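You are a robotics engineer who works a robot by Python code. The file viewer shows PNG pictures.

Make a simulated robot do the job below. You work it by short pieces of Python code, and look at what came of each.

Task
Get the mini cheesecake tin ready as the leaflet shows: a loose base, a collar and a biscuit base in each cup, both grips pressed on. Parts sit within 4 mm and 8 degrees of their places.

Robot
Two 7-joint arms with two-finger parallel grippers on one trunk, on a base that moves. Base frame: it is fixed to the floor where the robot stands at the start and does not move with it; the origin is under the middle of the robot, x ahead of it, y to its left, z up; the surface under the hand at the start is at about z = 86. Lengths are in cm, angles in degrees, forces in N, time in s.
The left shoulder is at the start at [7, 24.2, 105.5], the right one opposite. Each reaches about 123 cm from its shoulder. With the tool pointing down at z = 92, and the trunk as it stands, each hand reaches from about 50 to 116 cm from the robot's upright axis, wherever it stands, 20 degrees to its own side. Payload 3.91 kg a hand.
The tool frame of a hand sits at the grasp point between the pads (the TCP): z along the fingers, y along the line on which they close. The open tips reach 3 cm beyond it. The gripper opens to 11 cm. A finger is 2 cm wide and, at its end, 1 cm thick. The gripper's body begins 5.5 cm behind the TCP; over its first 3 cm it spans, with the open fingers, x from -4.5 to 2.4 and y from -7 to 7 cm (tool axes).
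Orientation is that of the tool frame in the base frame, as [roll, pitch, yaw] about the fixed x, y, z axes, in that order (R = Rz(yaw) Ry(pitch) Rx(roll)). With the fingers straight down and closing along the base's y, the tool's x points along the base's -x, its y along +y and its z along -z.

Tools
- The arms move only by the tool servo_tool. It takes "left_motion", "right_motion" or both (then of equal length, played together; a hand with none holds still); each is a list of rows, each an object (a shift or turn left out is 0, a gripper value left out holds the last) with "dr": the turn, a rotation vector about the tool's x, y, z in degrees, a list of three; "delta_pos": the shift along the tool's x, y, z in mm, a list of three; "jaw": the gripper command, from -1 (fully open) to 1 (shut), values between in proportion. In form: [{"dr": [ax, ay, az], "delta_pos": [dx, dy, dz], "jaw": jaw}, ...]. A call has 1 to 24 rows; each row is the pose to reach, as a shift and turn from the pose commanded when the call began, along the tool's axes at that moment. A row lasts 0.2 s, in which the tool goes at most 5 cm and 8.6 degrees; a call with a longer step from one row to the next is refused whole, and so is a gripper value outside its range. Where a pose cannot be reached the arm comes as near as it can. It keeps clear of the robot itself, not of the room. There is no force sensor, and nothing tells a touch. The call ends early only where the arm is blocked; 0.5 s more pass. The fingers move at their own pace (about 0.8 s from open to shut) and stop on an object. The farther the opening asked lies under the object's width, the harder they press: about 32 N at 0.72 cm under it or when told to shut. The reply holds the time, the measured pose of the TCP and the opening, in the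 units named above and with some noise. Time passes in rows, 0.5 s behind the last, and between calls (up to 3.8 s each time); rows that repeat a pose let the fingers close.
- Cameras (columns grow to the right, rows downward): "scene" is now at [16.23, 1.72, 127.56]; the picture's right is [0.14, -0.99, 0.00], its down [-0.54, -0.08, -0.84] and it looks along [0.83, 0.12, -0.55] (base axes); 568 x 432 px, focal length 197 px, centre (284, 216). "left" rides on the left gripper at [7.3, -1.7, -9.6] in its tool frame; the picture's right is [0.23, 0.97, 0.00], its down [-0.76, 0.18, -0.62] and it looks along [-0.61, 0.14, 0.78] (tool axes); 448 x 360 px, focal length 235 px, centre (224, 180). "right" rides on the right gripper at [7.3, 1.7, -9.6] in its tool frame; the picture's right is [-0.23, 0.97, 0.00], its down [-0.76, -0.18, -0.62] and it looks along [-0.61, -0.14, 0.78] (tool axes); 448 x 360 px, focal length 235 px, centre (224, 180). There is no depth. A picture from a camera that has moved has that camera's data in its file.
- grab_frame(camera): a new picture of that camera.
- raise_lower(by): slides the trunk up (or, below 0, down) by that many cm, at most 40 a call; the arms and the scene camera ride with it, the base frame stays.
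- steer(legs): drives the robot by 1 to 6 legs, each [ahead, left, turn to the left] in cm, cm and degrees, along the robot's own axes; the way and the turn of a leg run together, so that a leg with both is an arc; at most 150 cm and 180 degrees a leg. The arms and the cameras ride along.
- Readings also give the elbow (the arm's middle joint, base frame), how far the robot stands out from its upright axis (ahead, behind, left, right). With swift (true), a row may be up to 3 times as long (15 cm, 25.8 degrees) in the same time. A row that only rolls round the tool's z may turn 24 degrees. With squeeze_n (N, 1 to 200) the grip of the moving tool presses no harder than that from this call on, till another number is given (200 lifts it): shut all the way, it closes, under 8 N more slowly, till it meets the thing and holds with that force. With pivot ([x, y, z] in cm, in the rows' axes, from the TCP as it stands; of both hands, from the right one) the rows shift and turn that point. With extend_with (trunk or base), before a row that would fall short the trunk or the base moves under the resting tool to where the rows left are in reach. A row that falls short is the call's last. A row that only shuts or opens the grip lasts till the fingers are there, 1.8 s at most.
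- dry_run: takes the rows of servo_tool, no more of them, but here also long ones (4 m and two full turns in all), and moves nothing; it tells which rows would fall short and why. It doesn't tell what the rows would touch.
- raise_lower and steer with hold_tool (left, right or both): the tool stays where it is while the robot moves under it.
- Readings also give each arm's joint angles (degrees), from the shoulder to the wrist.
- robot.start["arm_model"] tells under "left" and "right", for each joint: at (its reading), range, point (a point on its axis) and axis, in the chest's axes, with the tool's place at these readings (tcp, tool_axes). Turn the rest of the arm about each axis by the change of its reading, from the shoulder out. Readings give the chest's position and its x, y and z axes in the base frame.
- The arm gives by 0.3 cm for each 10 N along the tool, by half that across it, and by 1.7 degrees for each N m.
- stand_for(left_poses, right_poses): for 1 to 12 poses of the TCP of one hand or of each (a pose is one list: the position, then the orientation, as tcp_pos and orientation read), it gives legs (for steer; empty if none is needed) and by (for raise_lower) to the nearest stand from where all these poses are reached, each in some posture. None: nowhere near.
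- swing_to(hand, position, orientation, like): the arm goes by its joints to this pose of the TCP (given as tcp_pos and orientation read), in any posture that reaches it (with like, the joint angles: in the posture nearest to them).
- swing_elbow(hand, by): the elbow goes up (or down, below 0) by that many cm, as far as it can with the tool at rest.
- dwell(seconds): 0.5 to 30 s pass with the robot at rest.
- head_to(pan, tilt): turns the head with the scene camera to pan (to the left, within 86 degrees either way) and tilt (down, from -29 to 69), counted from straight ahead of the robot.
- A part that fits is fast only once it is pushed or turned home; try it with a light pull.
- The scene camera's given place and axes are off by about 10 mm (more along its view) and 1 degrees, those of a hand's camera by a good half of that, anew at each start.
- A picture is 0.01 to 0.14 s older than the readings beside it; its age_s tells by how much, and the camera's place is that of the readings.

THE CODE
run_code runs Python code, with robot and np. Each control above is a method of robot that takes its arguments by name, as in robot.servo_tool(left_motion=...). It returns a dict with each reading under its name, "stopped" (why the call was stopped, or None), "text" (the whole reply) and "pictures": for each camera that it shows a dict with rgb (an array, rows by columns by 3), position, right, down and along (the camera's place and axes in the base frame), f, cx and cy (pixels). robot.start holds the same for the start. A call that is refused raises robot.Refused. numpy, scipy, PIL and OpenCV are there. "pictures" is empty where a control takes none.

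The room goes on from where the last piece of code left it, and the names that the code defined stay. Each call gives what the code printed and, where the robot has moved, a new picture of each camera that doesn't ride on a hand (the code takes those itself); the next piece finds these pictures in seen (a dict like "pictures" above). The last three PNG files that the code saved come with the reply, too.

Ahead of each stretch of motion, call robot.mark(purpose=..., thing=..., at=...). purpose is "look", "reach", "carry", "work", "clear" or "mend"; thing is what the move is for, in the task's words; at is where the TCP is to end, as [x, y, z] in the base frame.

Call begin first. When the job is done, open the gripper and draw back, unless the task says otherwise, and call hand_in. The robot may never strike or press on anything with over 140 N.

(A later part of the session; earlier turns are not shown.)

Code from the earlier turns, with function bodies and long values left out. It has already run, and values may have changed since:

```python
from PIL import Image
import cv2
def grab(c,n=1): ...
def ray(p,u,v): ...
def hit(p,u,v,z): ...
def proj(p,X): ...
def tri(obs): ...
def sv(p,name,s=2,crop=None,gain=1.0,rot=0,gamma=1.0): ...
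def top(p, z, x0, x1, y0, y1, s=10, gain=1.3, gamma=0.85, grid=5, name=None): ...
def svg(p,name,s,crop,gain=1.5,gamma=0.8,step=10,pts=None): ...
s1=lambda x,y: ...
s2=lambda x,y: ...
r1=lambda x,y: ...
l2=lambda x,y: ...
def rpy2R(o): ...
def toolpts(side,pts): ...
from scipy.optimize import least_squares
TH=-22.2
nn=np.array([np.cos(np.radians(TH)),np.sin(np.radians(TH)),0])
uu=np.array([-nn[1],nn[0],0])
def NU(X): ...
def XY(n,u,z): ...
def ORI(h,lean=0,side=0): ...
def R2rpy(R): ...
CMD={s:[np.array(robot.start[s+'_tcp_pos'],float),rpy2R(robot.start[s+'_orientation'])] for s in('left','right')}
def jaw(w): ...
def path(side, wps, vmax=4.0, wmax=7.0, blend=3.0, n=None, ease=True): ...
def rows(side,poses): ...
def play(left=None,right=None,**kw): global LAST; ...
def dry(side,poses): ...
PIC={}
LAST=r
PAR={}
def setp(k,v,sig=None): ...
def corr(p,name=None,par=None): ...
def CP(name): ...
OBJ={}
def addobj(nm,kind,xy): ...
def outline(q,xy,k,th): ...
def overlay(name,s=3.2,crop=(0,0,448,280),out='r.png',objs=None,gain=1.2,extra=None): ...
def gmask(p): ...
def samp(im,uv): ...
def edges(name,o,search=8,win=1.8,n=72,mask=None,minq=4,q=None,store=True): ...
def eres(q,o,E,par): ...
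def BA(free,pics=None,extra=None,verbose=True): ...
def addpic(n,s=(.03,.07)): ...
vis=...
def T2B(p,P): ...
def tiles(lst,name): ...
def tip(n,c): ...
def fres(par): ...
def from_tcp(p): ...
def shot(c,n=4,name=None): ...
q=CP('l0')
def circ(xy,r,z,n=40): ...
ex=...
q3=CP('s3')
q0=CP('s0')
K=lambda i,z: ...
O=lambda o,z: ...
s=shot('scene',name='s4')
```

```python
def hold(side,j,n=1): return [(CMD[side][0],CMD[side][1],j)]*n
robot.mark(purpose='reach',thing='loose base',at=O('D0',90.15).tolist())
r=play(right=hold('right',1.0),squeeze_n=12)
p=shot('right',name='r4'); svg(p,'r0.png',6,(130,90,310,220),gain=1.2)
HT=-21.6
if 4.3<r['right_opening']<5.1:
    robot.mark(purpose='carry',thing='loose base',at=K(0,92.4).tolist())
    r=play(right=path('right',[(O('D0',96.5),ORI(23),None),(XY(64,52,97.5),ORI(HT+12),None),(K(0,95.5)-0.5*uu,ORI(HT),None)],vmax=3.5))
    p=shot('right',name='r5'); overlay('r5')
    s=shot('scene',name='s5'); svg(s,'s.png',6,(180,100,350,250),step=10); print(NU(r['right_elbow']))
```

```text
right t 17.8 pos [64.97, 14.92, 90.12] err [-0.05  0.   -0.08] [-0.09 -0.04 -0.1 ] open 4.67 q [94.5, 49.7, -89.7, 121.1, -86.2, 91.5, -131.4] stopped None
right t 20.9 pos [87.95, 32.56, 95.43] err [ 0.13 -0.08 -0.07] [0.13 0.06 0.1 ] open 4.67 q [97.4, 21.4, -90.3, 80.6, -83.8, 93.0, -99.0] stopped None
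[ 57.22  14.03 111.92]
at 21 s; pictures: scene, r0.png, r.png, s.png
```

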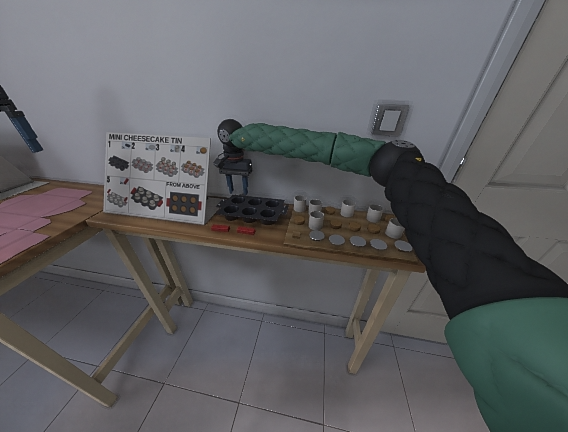

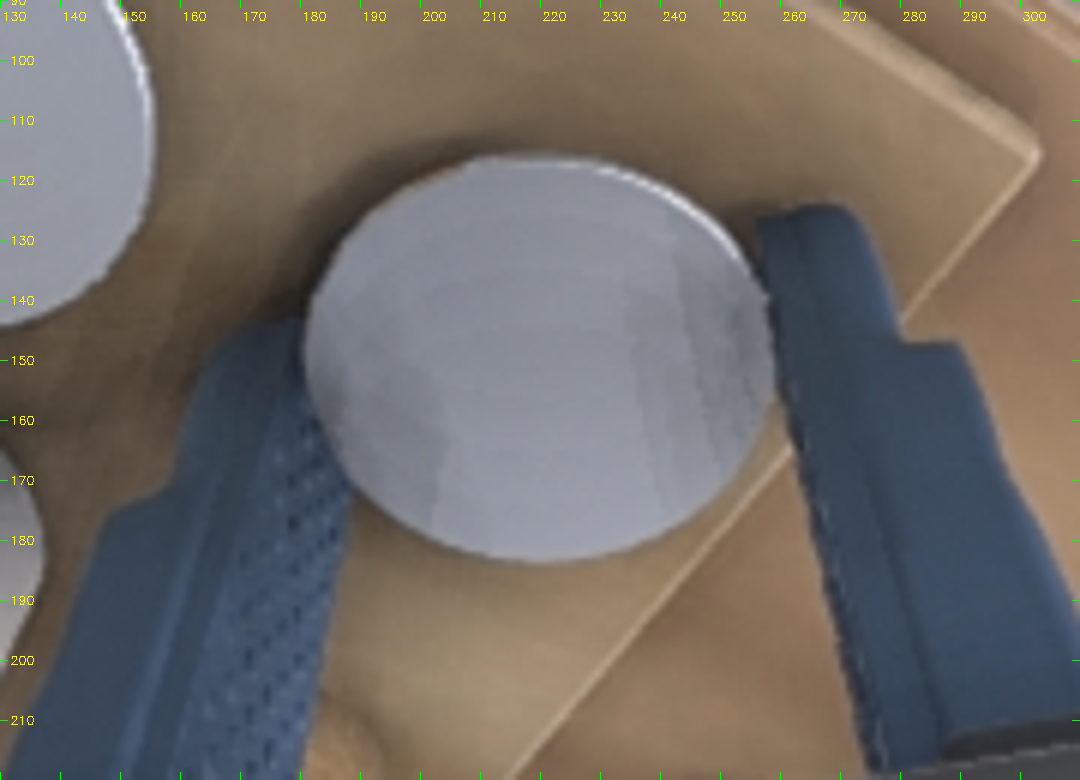

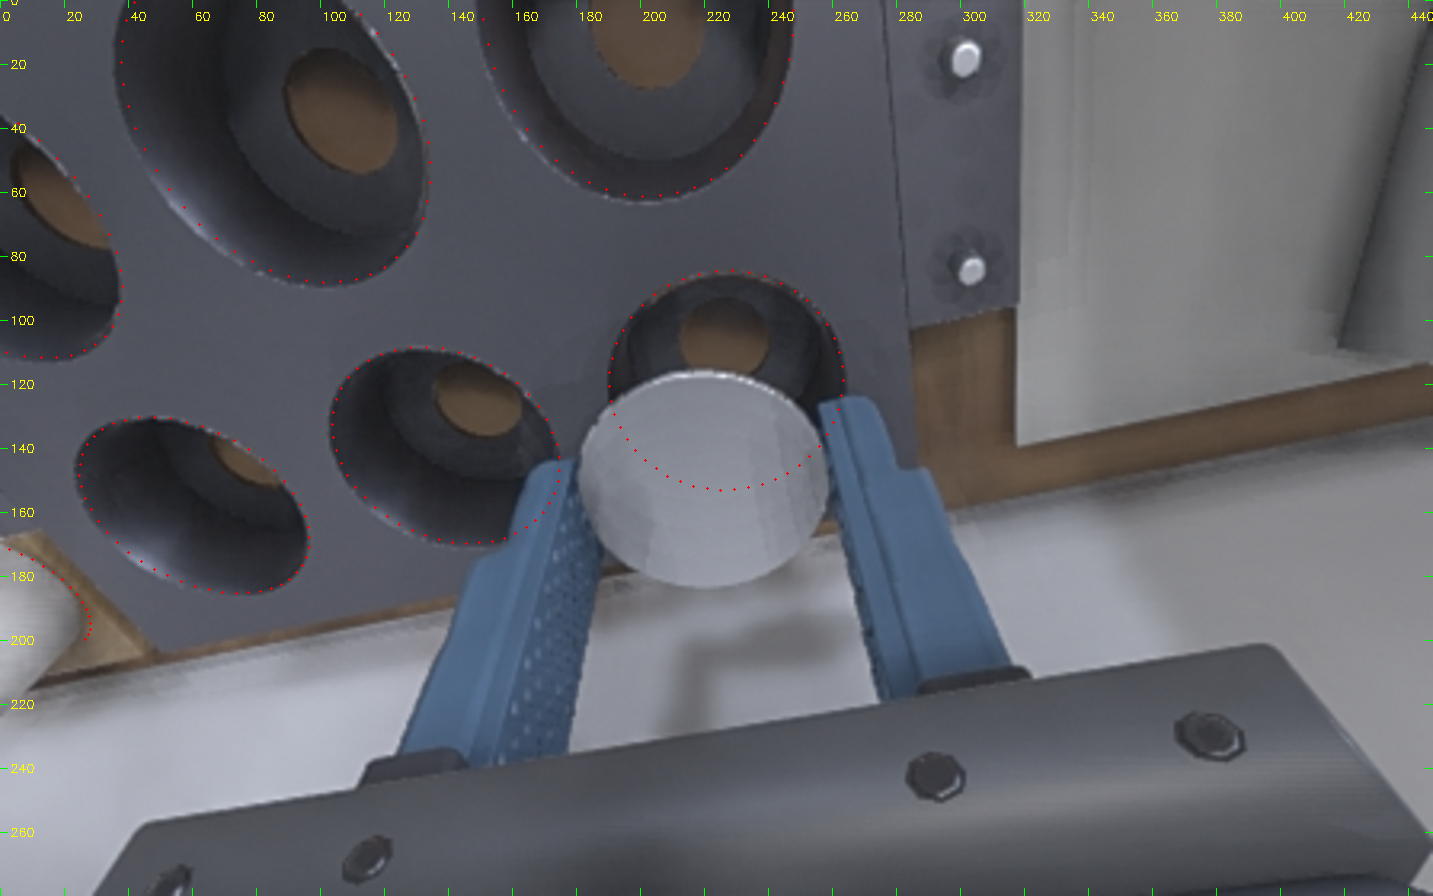

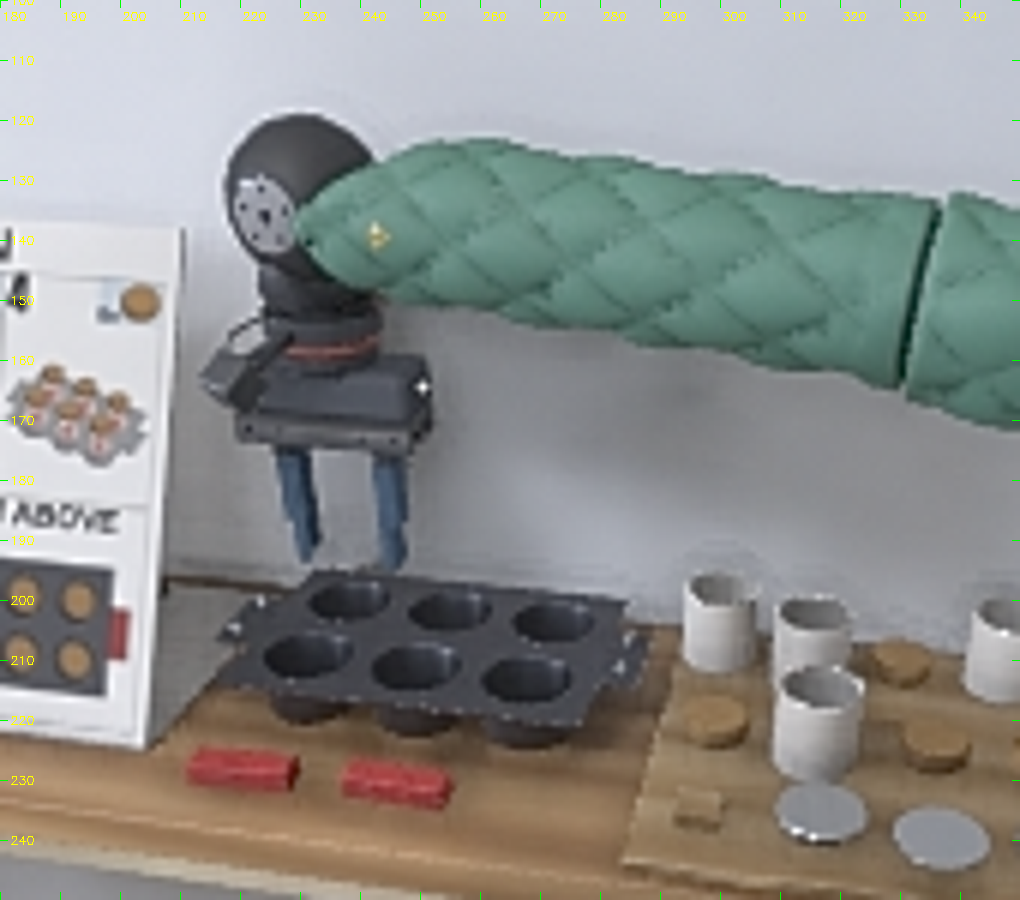

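```python
vis['r3']=['D0','D1','D2','C0']; vis['r5']=['K%d'%i for i in range(6)]
def notheld(q,r=2.7,z=2.4):
    # mask: points whose picture lies outside the held disc
    c=proj(q,circ(T2B(q,[0,0,z])[:2],r,T2B(q,[0,0,z])[2])).astype(np.float32)
    return lambda X,f,th:np.array([cv2.pointPolygonTest(c,(float(a),float(b)),False)<0 for a,b in proj(q,X)])
for it in range(2):
    for o in vis['r3']: edges('r3',o,search=2)
    for o in vis['r5']: edges('r5',o,search=3,mask=notheld(CP('r5')))
    free=['cam_left','cam_right','cam_scene','kD','kB','kC','kK','pad']+sorted({o for n in vis for o in vis[n]})+['pic_'+n for n in vis]
    BA(free,extra=fres,verbose=it==1)
def fit1(name,kind,xy,zt=None,zb=None,search=6,freez=False,mask=None,r=None,win=1.8):
    q=CP(name); k=PAR[kind].copy()
    if r is not None: k[0]=r
    if zt is not None: k[2]=zb if zb is not None else zt-(k[1]-k[2]); k[1]=zt
    OBJ['tmp']='ktmp'; PAR['ktmp']=k; PAR['tmp']=np.array(xy[:2],float)
    if kind=='kK': k[2]=k[1]
    try:
        for it in range(3):
            E=edges(name,'tmp',search=search if it==0 else 0,store=False,mask=mask,win=win)
            if isinstance(E,int): return None,99,0
            k0=PAR['ktmp'].copy()
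            f=lambda x:eres(q,'tmp',E,{'tmp':x[:2],'ktmp':k0+np.array([0,1,1])*(x[2] if freez else 0)})
            s=least_squares(f,np.r_[PAR['tmp'],[0]*freez],loss='cauchy',f_scale=.4)
            PAR['tmp']=s.x[:2]
            if freez: PAR['ktmp']=k0+np.array([0,1,1])*s.x[2]
        return np.r_[PAR['tmp'],PAR['ktmp'][1]],float(np.median(abs(s.fun))),len(s.fun)
    finally: OBJ.pop('tmp')
def B2T(p,X): return (np.asarray(X)-p['tcp'])@p['Rt']
for n in('r3','r4','r5'):
    p=PIC[n]; c=T2B(p,[0,0,2.4]); X,m,k=fit1(n,'kD',c,c[2],freez=True); print(n,X,m,k,B2T(p,X))
print(fit1('r5','kK',PAR['K0'],mask=notheld(CP('r5'))))
for o in OBJ: print(o,NU(PAR[o]),end='; ')
```

```text
cam_left [ 0.05  0.16 -0.36 -0.36 -0.51 -0.1 ] +- [0.16 0.19 0.19 0.24 0.22 0.15]
cam_right [ 0.11 -0.08 -0.52 -0.46  0.08  0.57] +- [0.03 0.04 0.09 0.1  0.1  0.07]
cam_scene [ 0.87 -0.43  0.2   0.19 -0.29 -0.78] +- [0.18 0.22 0.15 0.18 0.15 0.1 ]
kD [ 2.41 87.75 87.67] +- [0.01 0.1  0.1 ]
kB [ 1.86 88.04 87.06] +- [0.02 0.11 0.13]
kC [ 2.41 91.58 86.69] +- [0.01 0.09 0.1 ]
kK [ 2.7  89.23 88.7 ] +- [0.01 0.09 1.5 ]
pad [0.95 0.03 3.03] +- [0.01 0.02 0.05]
B0 [72.36 11.95] +- [0.08 0.06]
B1 [67.9  0. ] +- [0.06 0.05]
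B2 [65.6  -5.92] +- [0.07 0.06]
B3 [ 63.23 -11.94] +- [0.07 0.07]
B4 [77.12 -1.72] +- [0.08 0.06]
B5 [ 67.37 -21.54] +- [0.09 0.09]
C0 [69.04  6.94] +- [0.06 0.04]
C1 [ 60.19 -17.37] +- [0.07 0.07]
C4 [74.66 -7.57] +- [0.07 0.06]
C5 [ 69.61 -15.76] +- [0.08 0.06]
D0 [65.04 14.87] +- [0.05 0.03]
D1 [63.04  8.61] +- [0.05 0.03]
D2 [59.76  3.19] +- [0.05 0.04]
D3 [57.94 -3.  ] +- [0.06 0.05]
D4 [55.46 -8.51] +- [0.07 0.06]
D5 [ 53.45 -15.54] +- [0.09 0.09]
K0 [88.06 33.04] +- [0.06 0.04]
K1 [81.57 35.67] +- [0.06 0.04]
K2 [85.45 26.59] +- [0.05 0.04]
K3 [78.98 29.14] +- [0.05 0.04]
K4 [82.91 20.09] +- [0.05 0.04]
K5 [76.43 22.7 ] +- [0.05 0.04]
pic_r0 [-0.02 -0.05 -0.07  0.02  0.04  0.01] +- [0.06 0.06 0.07 0.07 0.07 0.06]
pic_r1 [-0.05 -0.05  0.01  0.02 -0.03  0.01] +- [0.04 0.04 0.04 0.07 0.07 0.06]
pic_r2 [-0.01  0.    0.04  0.   -0.01 -0.  ] +- [0.04 0.04 0.04 0.07 0.07 0.06]
pic_l0 [ 0.01  0.01 -0.   -0.01 -0.    0.  ] +- [0.07 0.07 0.07 0.07 0.07 0.07]
pic_l1 [-0.   -0.   -0.02  0.   -0.01 -0.01] +- [0.07 0.07 0.07 0.07 0.07 0.07]
pic_s0 [ 0.03 -0.01  0.    0.    0.02 -0.04] +- [0.07 0.07 0.07 0.07 0.07 0.07]
pic_s3 [-0.02  0.01 -0.    0.   -0.02  0.04] +- [0.07 0.07 0.07 0.07 0.07 0.07]
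pic_r3 [ 0.01  0.04  0.   -0.01 -0.   -0.03] +- [0.03 0.03 0.03 0.06 0.06 0.05]
pic_r5 [ 0.   -0.02  0.01 -0.01 -0.01  0.01] +- [0.04 0.03 0.04 0.06 0.06 0.06]
l0 324 mad 0.16; l1 325 mad 0.15; r0 887 mad 0.2; r1 424 mad 0.15; r2 415 mad 0.18; r3 187 mad 0.13; r5 260 mad 0.23; s0 925 mad 0.18; s3 944 mad 0.15; 
r3 [65.02 14.87 87.77] 0.12661937548557847 66 [-0.04 -0.06  2.38]
r4 [64.95 14.88 87.79] 0.12491664325940362 48 [ 0.03 -0.02  2.33]
r5 [87.91 32.56 93.05] 0.10238086087287598 48 [ 0.03 -0.02  2.38]
(array([88.05, 33.01, 89.23]), 0.3964696033984234, 26)
D0 [54.6  38.34]; D1 [55.11 31.79]; D2 [54.12 25.53]; D3 [54.78 19.11]; D4 [54.56 13.08]; D5 [55.36  5.8 ]; B0 [62.48 38.41]; B1 [62.87 25.66]; B2 [62.97 19.3 ]; B3 [63.05 12.84]; B4 [72.05 27.55]; B5 [70.51  5.52]; C0 [61.3  32.51]; C1 [62.29  6.66]; C2 [71.91 39.5 ]; C3 [70.   33.32]; C4 [71.98 21.2 ]; C5 [70.4  11.71]; K0 [69.05 63.86]; K1 [62.05 63.84]; K2 [69.07 56.91]; K3 [62.12 56.82]; K4 [69.18 49.93]; K5 [62.19 49.89];
at 21 s; pictures: none, as the robot has not moved
```

```python
def sync(side):
    CMD[side]=[np.array(LAST[side+'_tcp_pos'],float),rpy2R(LAST[side+'_orientation'])]
sync('right')
tg=K(0,92.42)-ORI(HT)@[0.03,-0.02,0]
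r=play(right=path('right',[(tg,ORI(HT),None)],vmax=2))
p=shot('right',name='r6'); overlay('r6',out='r0.png',crop=(130,70,330,220),s=5)
err=np.array(r['right_tcp_pos'])-tg
if np.linalg.norm(err[:2])<0.12:
    robot.mark(purpose='clear',thing='loose base',at=tg.tolist())
    r=play(right=hold('right',jaw(6.0)))
    p=shot('right',name='r7'); overlay('r7',gain=1.6)
```

```text
right t 22.0 pos [88.09, 33.24, 92.42] err [-0.   0.2  0. ] [0.07 0.19 0.1 ] open 4.67 q [95.8, 21.1, -91.0, 80.7, -85.1, 91.5, -98.7] stopped None
at 22 s; pictures: scene, r0.png
```

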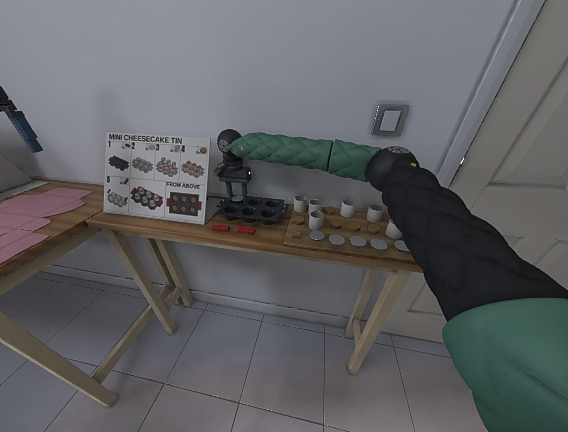

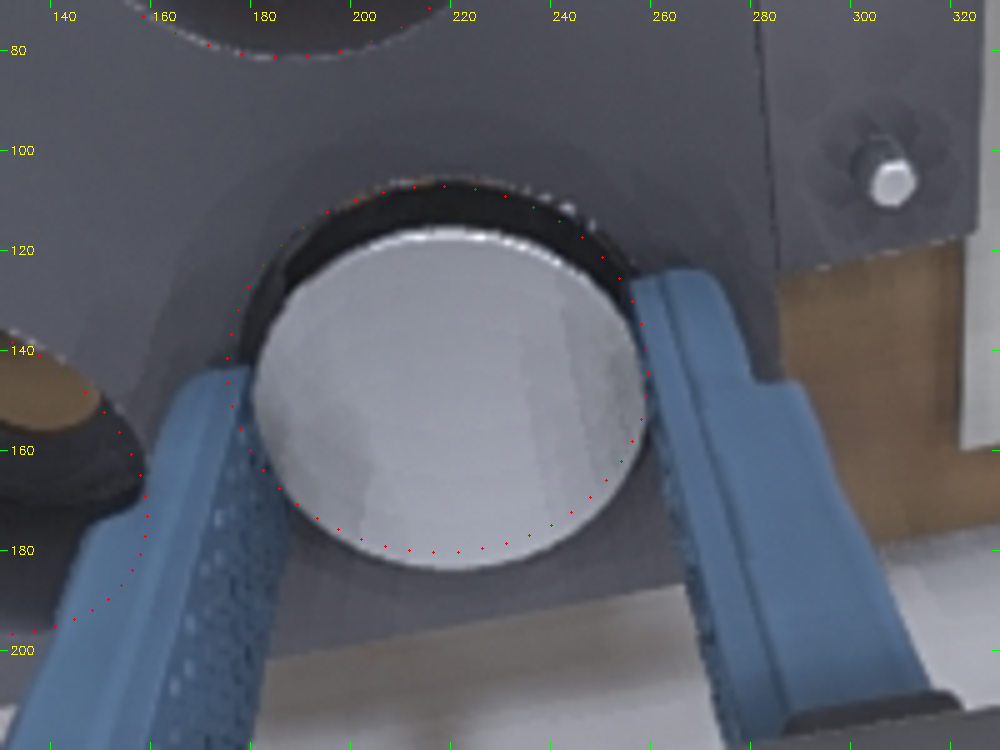

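```python
def selffit(name,objs,mask=None,search=3):
    # shift (x,y,z) of the model that fits this picture
    q=CP(name); d=np.zeros(3)
    for it in range(3):
        q2=dict(q); q2['position']=q['position']-d
        Es={o:edges(name,o,search=search if it==0 else 0,store=False,mask=mask,q=q2) for o in objs}; Es={o:E for o,E in Es.items() if not isinstance(E,int)}
        def f(x):
            q2=dict(q); q2['position']=q['position']-x
            return np.concatenate([eres(q2,o,E,PAR) for o,E in Es.items()]+[x*.5])
        s=least_squares(f,d,loss='cauchy',f_scale=.4); d=s.x
    return d,float(np.median(abs(s.fun))),len(s.fun)
KS=['K%d'%i for i in range(6)]
d,m,k=selffit('r6',KS,notheld(CP('r6'),2.5)); print(d,m,k)
p=PIC['r6']; c=T2B(p,[0,0,2.4]); X,m,k=fit1('r6','kD',c,c[2],freez=True); print(X,m,k,B2T(p,X),'disc - cup',X-(K(0,PAR['kK'][1])+d))
```

```text
[0.06 0.15 0.02] 0.23148644338336793 203
[88.05 33.24 90.09] 0.09093384992400383 48 [ 0.03 -0.02  2.33] disc - cup [-0.07  0.05  0.84]
at 22 s; pictures: none, as the robot has not moved
```

```python
robot.mark(purpose='clear',thing='loose base',at=tg.tolist())
r=play(right=hold('right',jaw(6.2)))
p=shot('right',name='r7'); overlay('r7',gain=1.6)
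```

```text
right t 22.6 pos [88.09, 33.27, 92.46] err [-0.    0.23  0.04] [0.05 0.41 0.1 ] open 6.19 q [95.8, 21.0, -91.0, 80.6, -85.1, 91.6, -98.8] stopped None
at 23 s; pictures: scene, r.png
```

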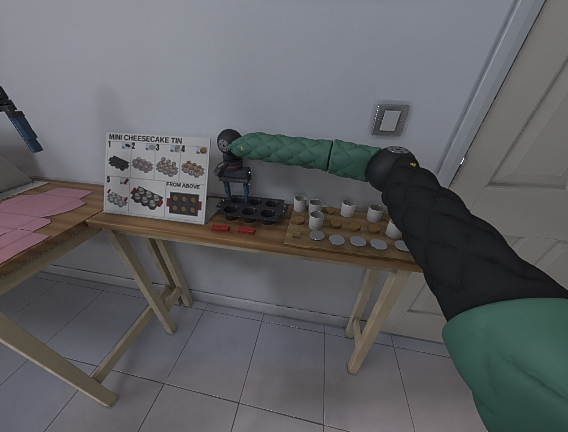

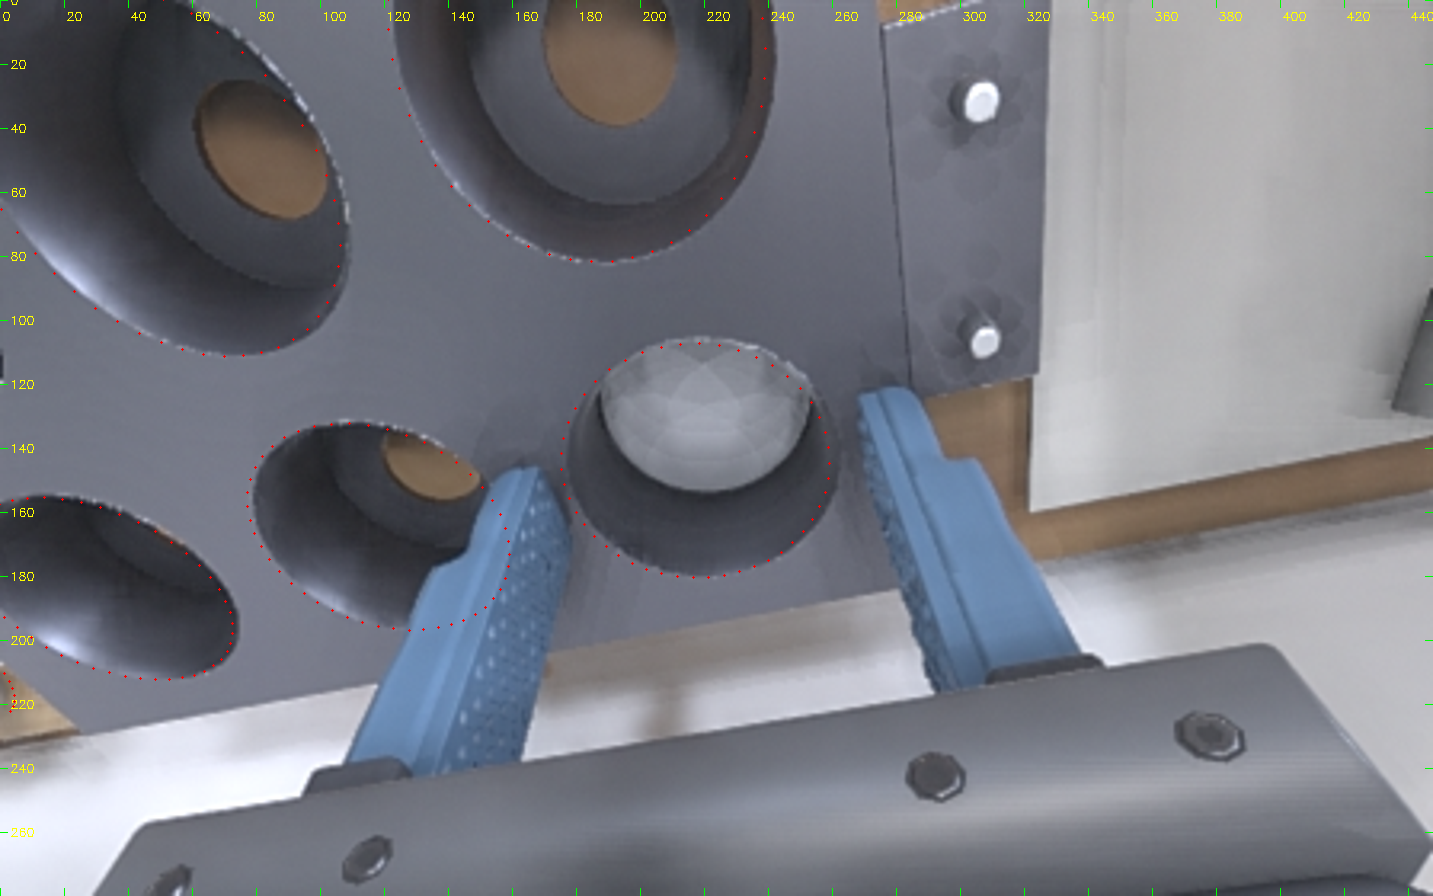

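```python
def inside(q,xy,r,z):
    c=proj(q,circ(xy,r,z)).astype(np.float32)
    return lambda X,f,th:np.array([cv2.pointPolygonTest(c,(float(a),float(b)),False)>0 for a,b in proj(q,X)])
def check_disc(name,i):
    d,m,k=selffit(name,KS); q=CP(name); c=K(i,PAR['kK'][1])+d
    X,m2,k2=fit1(name,'kD',c,86.55+d[2],freez=False,mask=inside(q,c,2.5,c[2]),search=3)
    print('shift',d,'disc in cup',i,None if X is None else X[:2]-c[:2],round(m2,2),k2); return d
d=check_disc('r7',0)
CMD['right'][0]=PIC['r7']['tcp']-d
cnt=[10]
def nm(c='r'): cnt[0]+=1; return '%s%d'%(c,cnt[0])
def pick_disc(o,h=23):
    g=O(o,90.17); here=CMD['right'][0]; Rh=CMD['right'][1]
    robot.mark(purpose='reach',thing='loose base',at=g.tolist())
    up=here.copy(); up[2]=97; up-=1.0*uu+1.0*nn
    r=play(right=path('right',[(up,Rh,None),(O(o,97.5),ORI(h),jaw(6.2)),(g,ORI(h),None)],vmax=4,blend=3))
    n=nm(); p=shot('right',name=n); X,m,k=fit1(n,'kD',PAR[o],PAR['kD'][1],freez=True); t=B2T(p,X); print('disc in tool',t,m,k)
    overlay(n,out='r0.png',s=2)
    assert r['stopped'] is None and m<.4 and abs(t[0])<.35 and abs(t[1])<.5 and 1.9<t[2]<2.7
    r=play(right=hold('right',1.0),squeeze_n=12)
    assert 4.4<r['right_opening']<5.0
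def carry_disc(o,i,h=None):
    h=HT if h is None else h
    robot.mark(purpose='carry',thing='loose base',at=K(i,92.42).tolist())
    here=CMD['right'][0].copy(); here[2]=97
    r=play(right=path('right',[(here,CMD['right'][1],None),(K(i,97)-1.5*uu-.5*nn,ORI(h),None),(K(i,93.3),ORI(h),None)],vmax=4,blend=3))
    n=nm(); p=shot('right',name=n); c=T2B(p,[0,0,2.4]); X,m,k=fit1(n,'kD',c,c[2],freez=True)
    d,m2,k2=selffit(n,KS,notheld(CP(n),2.55)); e=X-(K(i,PAR['kK'][1])+d)
    print('in hand',B2T(p,X),round(m,2),k,'shift',d,round(m2,2),k2,'disc-cup',e); overlay(n,s=2.5,gain=1.5)
    assert r['stopped'] is None and m<.3 and m2<.5 and np.linalg.norm(e[:2])<.6
    CMD['right'][0]=p['tcp']-d
    return e
def drop_disc(i,e):
    tg=CMD['right'][0]-np.r_[e[:2],0]; tg[2]=92.45
    ps=path('right',[(tg,CMD['right'][1],None)],n=2,ease=False)
    ps+=[ps[-1],(tg,CMD['right'][1],jaw(6.2))]
    r=play(right=ps)
    n=nm(); p=shot('right',name=n); d=check_disc(n,i); overlay(n,s=2.5,gain=1.5,out='r1.png'); CMD['right'][0]=p['tcp']-d
pick_disc('D1'); e=carry_disc('D1',1)
```

```text
shift [0.06 0.15 0.02] disc in cup 0 [-0.21  0.2 ] 0.18 36
right t 26.0 pos [63.07, 8.62, 90.22] err [0.03 0.01 0.05] [-0.32 -0.02 -0.2 ] open 6.19 q [94.1, 57.3, -89.4, 124.3, -86.5, 92.1, -135.7] stopped None
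disc in tool [-0.11  0.01  2.43] 0.09720433735087186 68
right t 28.7 pos [63.01, 8.59, 90.18] err [-0.03 -0.02  0.01] [-0.21  0.24 -0.1 ] open 4.67 q [93.9, 57.2, -89.3, 124.2, -86.3, 92.1, -135.8] stopped None
right t 32.5 pos [81.5, 35.78, 93.21] err [-0.07  0.11 -0.09] [-0.06  0.13  0.1 ] open 4.67 q [97.0, 22.1, -91.1, 89.9, -83.9, 91.3, -90.6] stopped None
in hand [ 0.   -0.01  2.32] 0.07 48 shift [-0.03  0.09  0.01] 0.22 196 disc-cup [-0.05  0.01  1.66]
at 33 s; pictures: scene, r0.png, r.png
```

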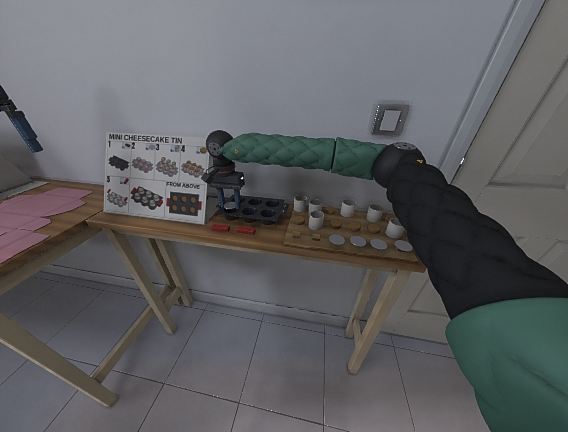

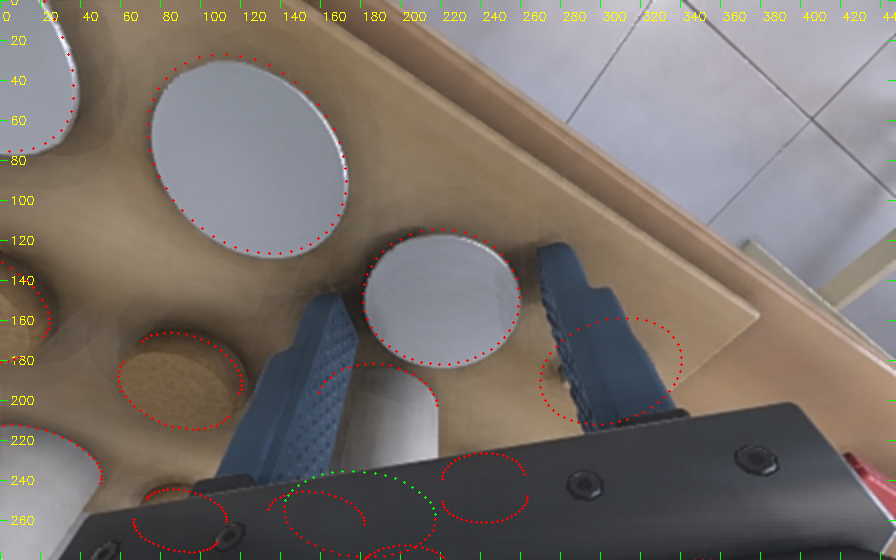

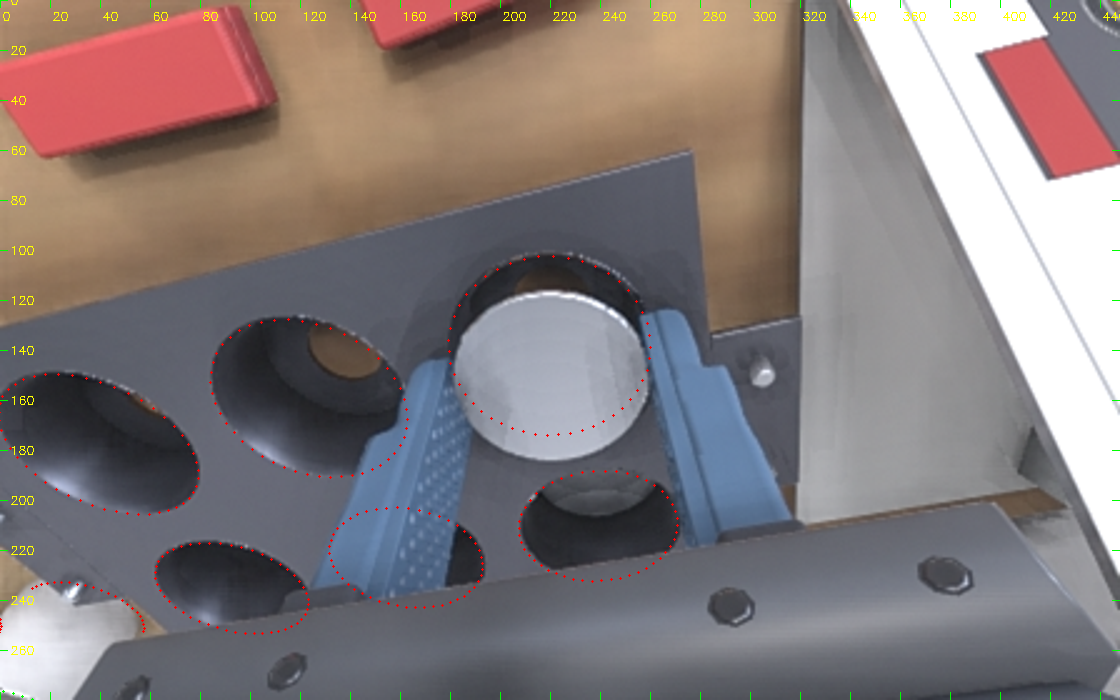

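```python
drop_disc(1,e)
def carry_disc(o,i,h=None):
    h=HT if h is None else h
    robot.mark(purpose='carry',thing='loose base',at=K(i,92.5).tolist())
    here=CMD['right'][0].copy(); here[2]=97
    r=play(right=path('right',[(here,CMD['right'][1],None),(K(i,97)-1.0*uu-.5*nn,ORI(h),None),(K(i,92.5),ORI(h),None)],vmax=4,blend=3))
    n=nm(); p=shot('right',name=n); c=T2B(p,[0,0,2.4]); X,m,k=fit1(n,'kD',c,c[2],freez=True)
    d,m2,k2=selffit(n,KS,notheld(CP(n),2.55)); e=X-(K(i,PAR['kK'][1])+d)
    print(n,'in hand',B2T(p,X),round(m,2),k,'shift',d,round(m2,2),k2,'disc-cup',e); overlay(n,s=2.5,gain=1.5)
    assert r['stopped'] is None and m<.3 and m2<.5 and np.linalg.norm(e[:2])<.6
    CMD['right'][0]=p['tcp']-d
    return e
def drop_disc(i,e):
    tg=CMD['right'][0].copy(); ps=[]
    if np.linalg.norm(e[:2])>.13:
        tg[:2]-=e[:2]; ps=[(tg,CMD['right'][1],1.0)]*2
    else: robot.mark(purpose='clear',thing='loose base',at=tg.tolist())
    r=play(right=ps+[(tg,CMD['right'][1],jaw(6.2))])
    n=nm(); p=shot('right',name=n); d=check_disc(n,i); overlay(n,s=2.5,gain=1.5,out='r1.png'); CMD['right'][0]=p['tcp']-d
pick_disc('D2'); e=carry_disc('D2',2)
```

```text
right t 33.6 pos [81.55, 35.74, 92.44] err [-0.03  0.06 -0.01] [-0.24  0.2  -0.1 ] open 6.2 q [96.5, 22.1, -91.4, 89.8, -84.3, 91.0, -90.7] stopped None
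shift [-0.09  0.09  0.04] disc in cup 1 [-0.1   0.09] 0.2 36
right t 37.8 pos [59.75, 3.35, 90.33] err [-0.01  0.16  0.16] [-0.08  0.18 -0.2 ] open 6.2 q [94.8, 64.7, -89.3, 128.1, -85.5, 92.6, -139.1] stopped None
disc in tool [-0.07 -0.13  2.57] 0.11580822313088171 64
right t 40.9 pos [59.7, 3.31, 90.32] err [-0.06  0.12  0.15] [-0.21  0.24 -0.2 ] open 4.68 q [94.7, 64.7, -89.2, 128.2, -85.6, 92.8, -139.0] stopped None
right t 44.7 pos [85.41, 26.7, 92.5] err [-0.04  0.11  0.  ] [-0.   0.  -0.3] open 4.68 q [96.0, 28.4, -90.8, 88.2, -85.3, 91.9, -98.3] stopped None
r15 in hand [-0.08 -0.01  2.51] 0.09 49 shift [-0.02  0.19 -0.02] 0.47 232 disc-cup [ 0.05 -0.12  0.79]
at 45 s; pictures: scene, r1.png, r0.png, r.png
```

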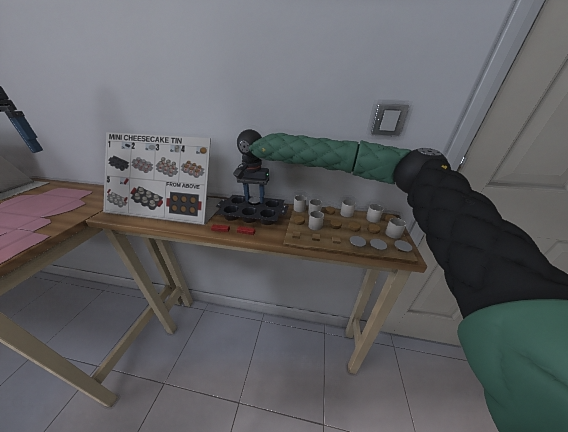

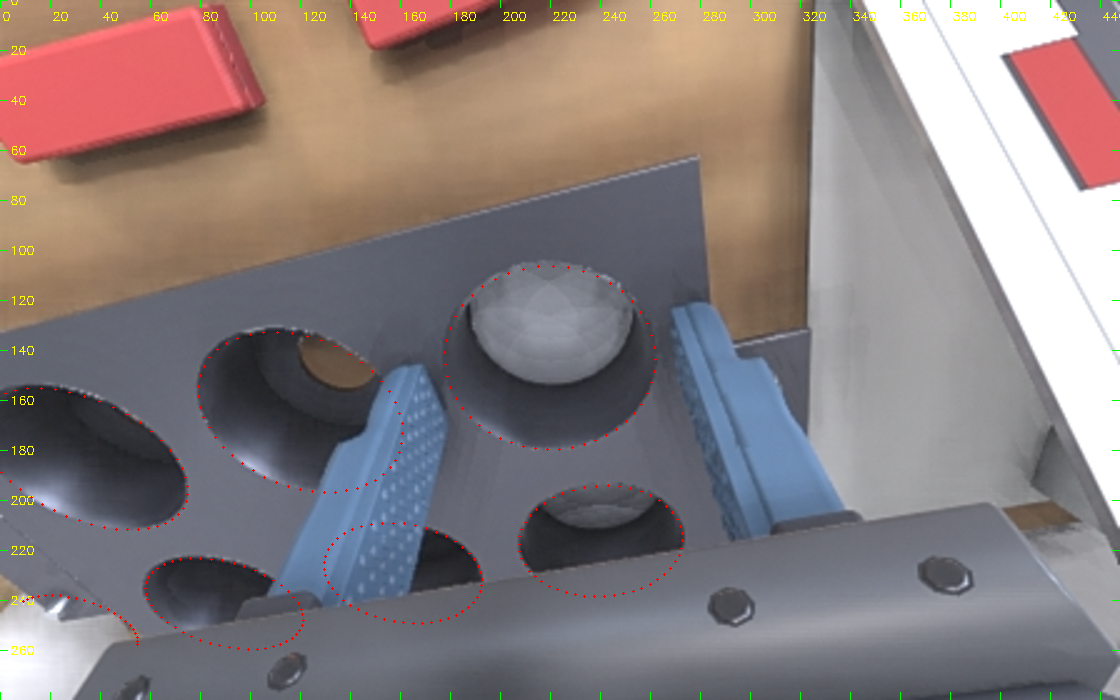

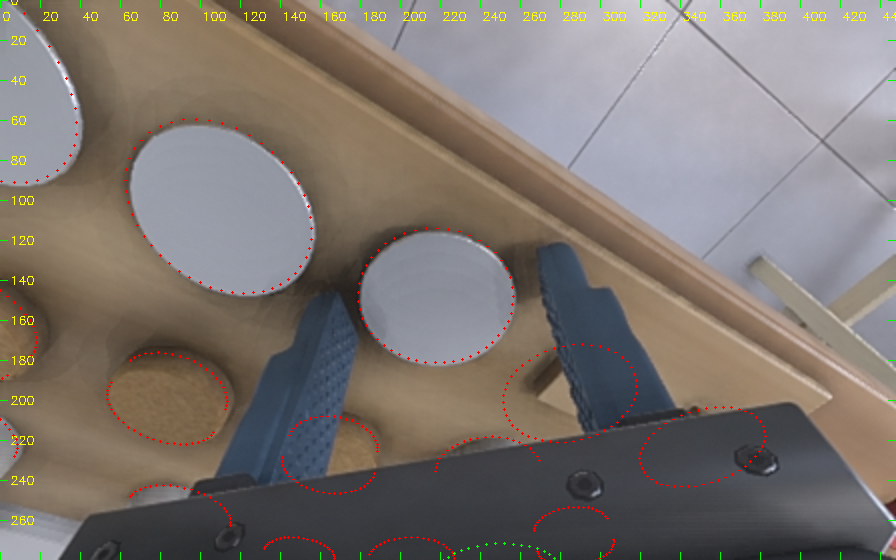

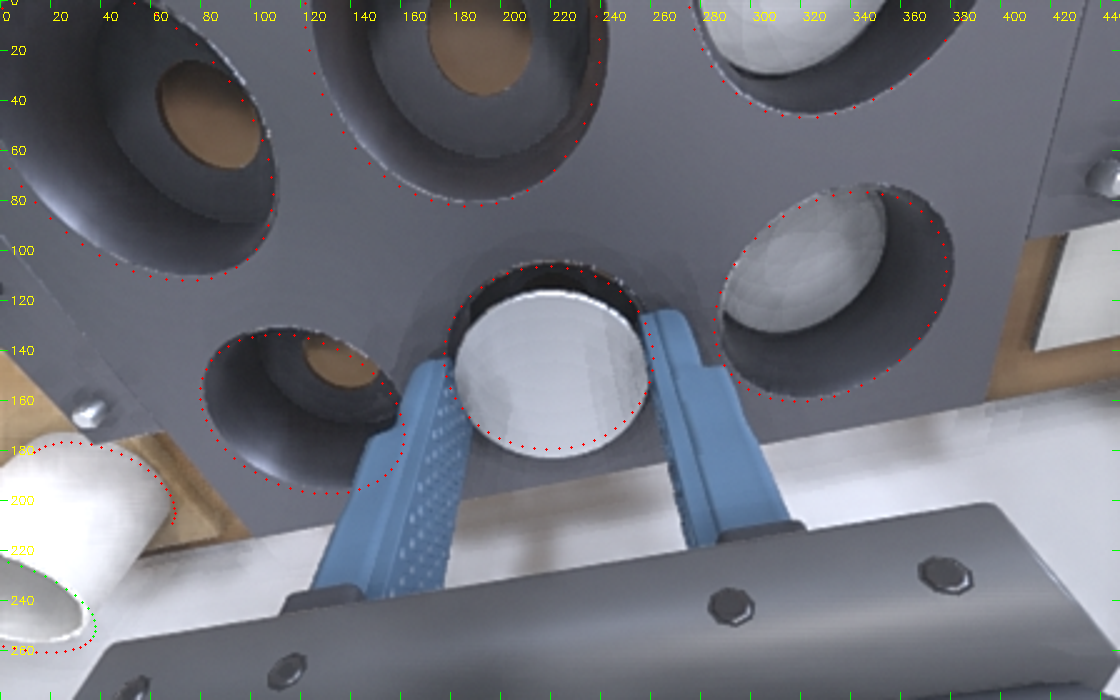

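```python
drop_disc(2,e*0.9)
pick_disc('D3'); e=carry_disc('D3',3); drop_disc(3,e*0.9)
```

```text
right t 45.3 pos [85.39, 26.71, 92.55] err [-0.04  0.2   0.03] [-0.09  0.04 -0.3 ] open 6.17 q [96.0, 28.4, -90.8, 88.2, -85.2, 92.0, -98.3] stopped None
shift [-0.04  0.2  -0.03] disc in cup 2 [-0.1   0.01] 0.24 37
right t 49.5 pos [57.93, -2.82, 90.17] err [-0.01  0.18  0.  ] [ 0.24  0.21 -0.3 ] open 6.17 q [94.5, 72.2, -89.2, 129.2, -85.7, 92.8, -145.6] stopped None
disc in tool [-0.02 -0.17  2.45] 0.11268378035897093 61
right t 51.2 pos [57.95, -2.79, 90.18] err [0.01 0.21 0.01] [-0.02  0.32 -0.3 ] open 4.7 q [94.5, 72.1, -89.1, 129.2, -85.9, 93.0, -145.5] stopped None
right t 55.4 pos [78.99, 29.33, 92.63] err [0.01 0.19 0.13] [ 0.09 -0.04 -0.2 ] open 4.7 q [96.2, 29.5, -90.4, 97.2, -84.8, 91.5, -90.5] stopped None
r18 in hand [-0.03 -0.01  2.43] 0.1 51 shift [-0.02  0.09  0.08] 0.27 180 disc-cup [0.05 0.09 0.89]
right t 56.2 pos [78.98, 29.29, 92.63] err [-0.03  0.05  0.08] [ 0.04  0.09 -0.2 ] open 6.19 q [97.3, 29.5, -91.4, 97.1, -83.8, 91.1, -90.7] stopped None
shift [-0.06  0.13  0.12] disc in cup 3 [-0.05  0.18] 0.2 37
at 56 s; pictures: scene, r0.png, r.png, r1.png
```

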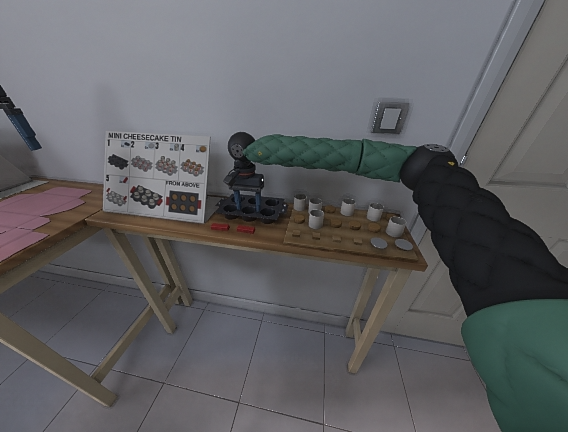

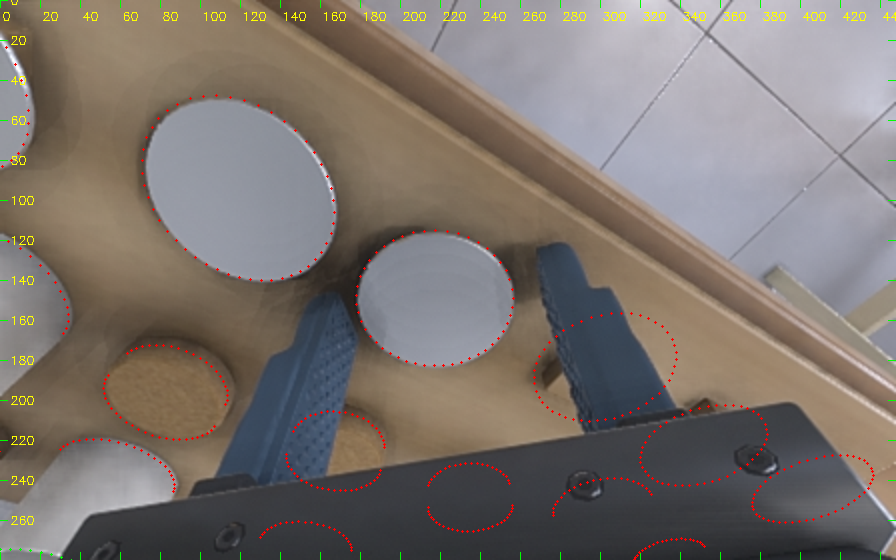

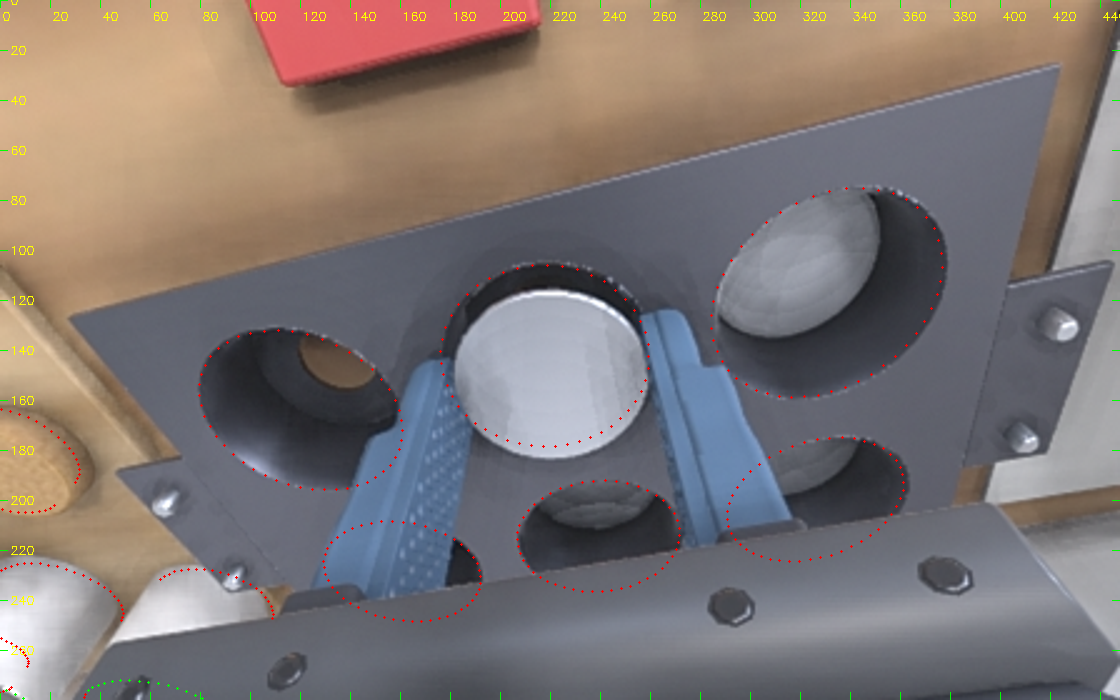

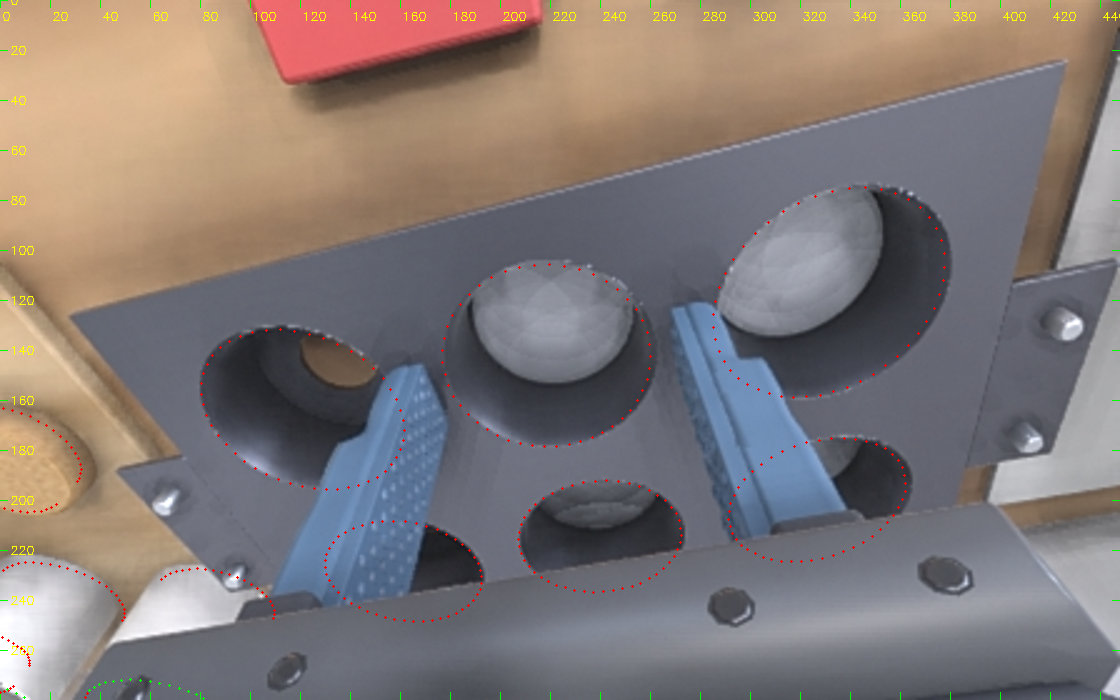

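```python
pick_disc('D4'); print('elbow',NU(LAST['right_elbow'])); e=carry_disc('D4',4); print('elbow',NU(LAST['right_elbow'])); drop_disc(4,e*0.9)
Image.open('r1.png').save('r2.png')
pick_disc('D5',h=15); print('elbow',NU(LAST['right_elbow'])); e=carry_disc('D5',5); drop_disc(5,e*0.9)
Image.open('r2.png').save('r2.png'); Image.open('r0.png').save('r0.png')
```

```text
right t 60.4 pos [55.36, -8.32, 90.43] err [-0.1   0.19  0.26] [ 0.01  0.22 -0.1 ] open 6.19 q [93.3, 79.3, -87.1, 130.5, -85.7, 94.1, -151.5] stopped None
disc in tool [-0.11 -0.25  2.62] 0.1010299788435879 61
right t 62.3 pos [55.35, -8.32, 90.42] err [-0.11  0.19  0.25] [-0.21  0.24 -0.1 ] open 4.69 q [93.2, 79.2, -87.1, 130.6, -85.9, 94.3, -151.4] stopped None
elbow [ 36.11 -33.87 105.92]
right t 66.9 pos [82.79, 20.19, 92.53] err [-0.12  0.1   0.03] [ 0.17  0.15 -0.2 ] open 4.69 q [96.2, 35.5, -90.3, 94.4, -84.9, 92.5, -99.3] stopped None
r21 in hand [-0.12 -0.01  2.6 ] 0.11 49 shift [ 0.02 -0.05 -0.01] 0.27 175 disc-cup [-0.04  0.11  0.71]
elbow [ 56.83   0.91 109.5 ]
right t 67.5 pos [82.76, 20.35, 92.54] err [-0.01  0.11  0.  ] [ 0.04  0.09 -0.1 ] open 6.19 q [96.2, 35.5, -90.3, 94.3, -85.1, 92.5, -99.3] stopped None
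shift [-0.07  0.09 -0.05] disc in cup 4 [-0.19  0.15] 0.2 36
right t 72.1 pos [53.31, -15.58, 90.06] err [-0.14 -0.04 -0.11] [ 0.05 -0.19 -0.5 ] open 6.19 q [92.3, 87.2, -86.6, 129.4, -86.6, 93.9, -152.4] stopped None
disc in tool [-0.09  0.02  2.4 ] 0.09418523417743592 68
right t 74.0 pos [53.43, -15.55, 90.24] err [-0.02 -0.01  0.07] [ 0.15 -0.17 -0.4 ] open 4.73 q [92.2, 87.2, -86.4, 129.4, -86.5, 94.0, -152.3] stopped None
elbow [ 29.95 -37.63 105.59]
right t 78.3 pos [76.37, 22.69, 92.37] err [-0.06 -0.01 -0.13] [-0.06  0.13  0.  ] open 4.73 q [95.9, 36.9, -90.2, 103.4, -84.9, 91.9, -91.8] stopped None
r24 in hand [-0.11 -0.01  2.39] 0.11 49 shift [-0.16  0.03  0.04] 0.42 181 disc-cup [ 0.2  -0.09  0.71]
right t 79.2 pos [76.36, 22.73, 92.35] err [ 0.   -0.01  0.02] [-0.11  0.26  0.  ] open 6.21 q [95.9, 36.8, -90.2, 103.5, -84.9, 92.1, -91.6] stopped None
shift [-0.04  0.06  0.02] disc in cup 5 [-0.2   0.01] 0.18 36
at 79 s; pictures: scene, r1.png, r2.png, r0.png
```

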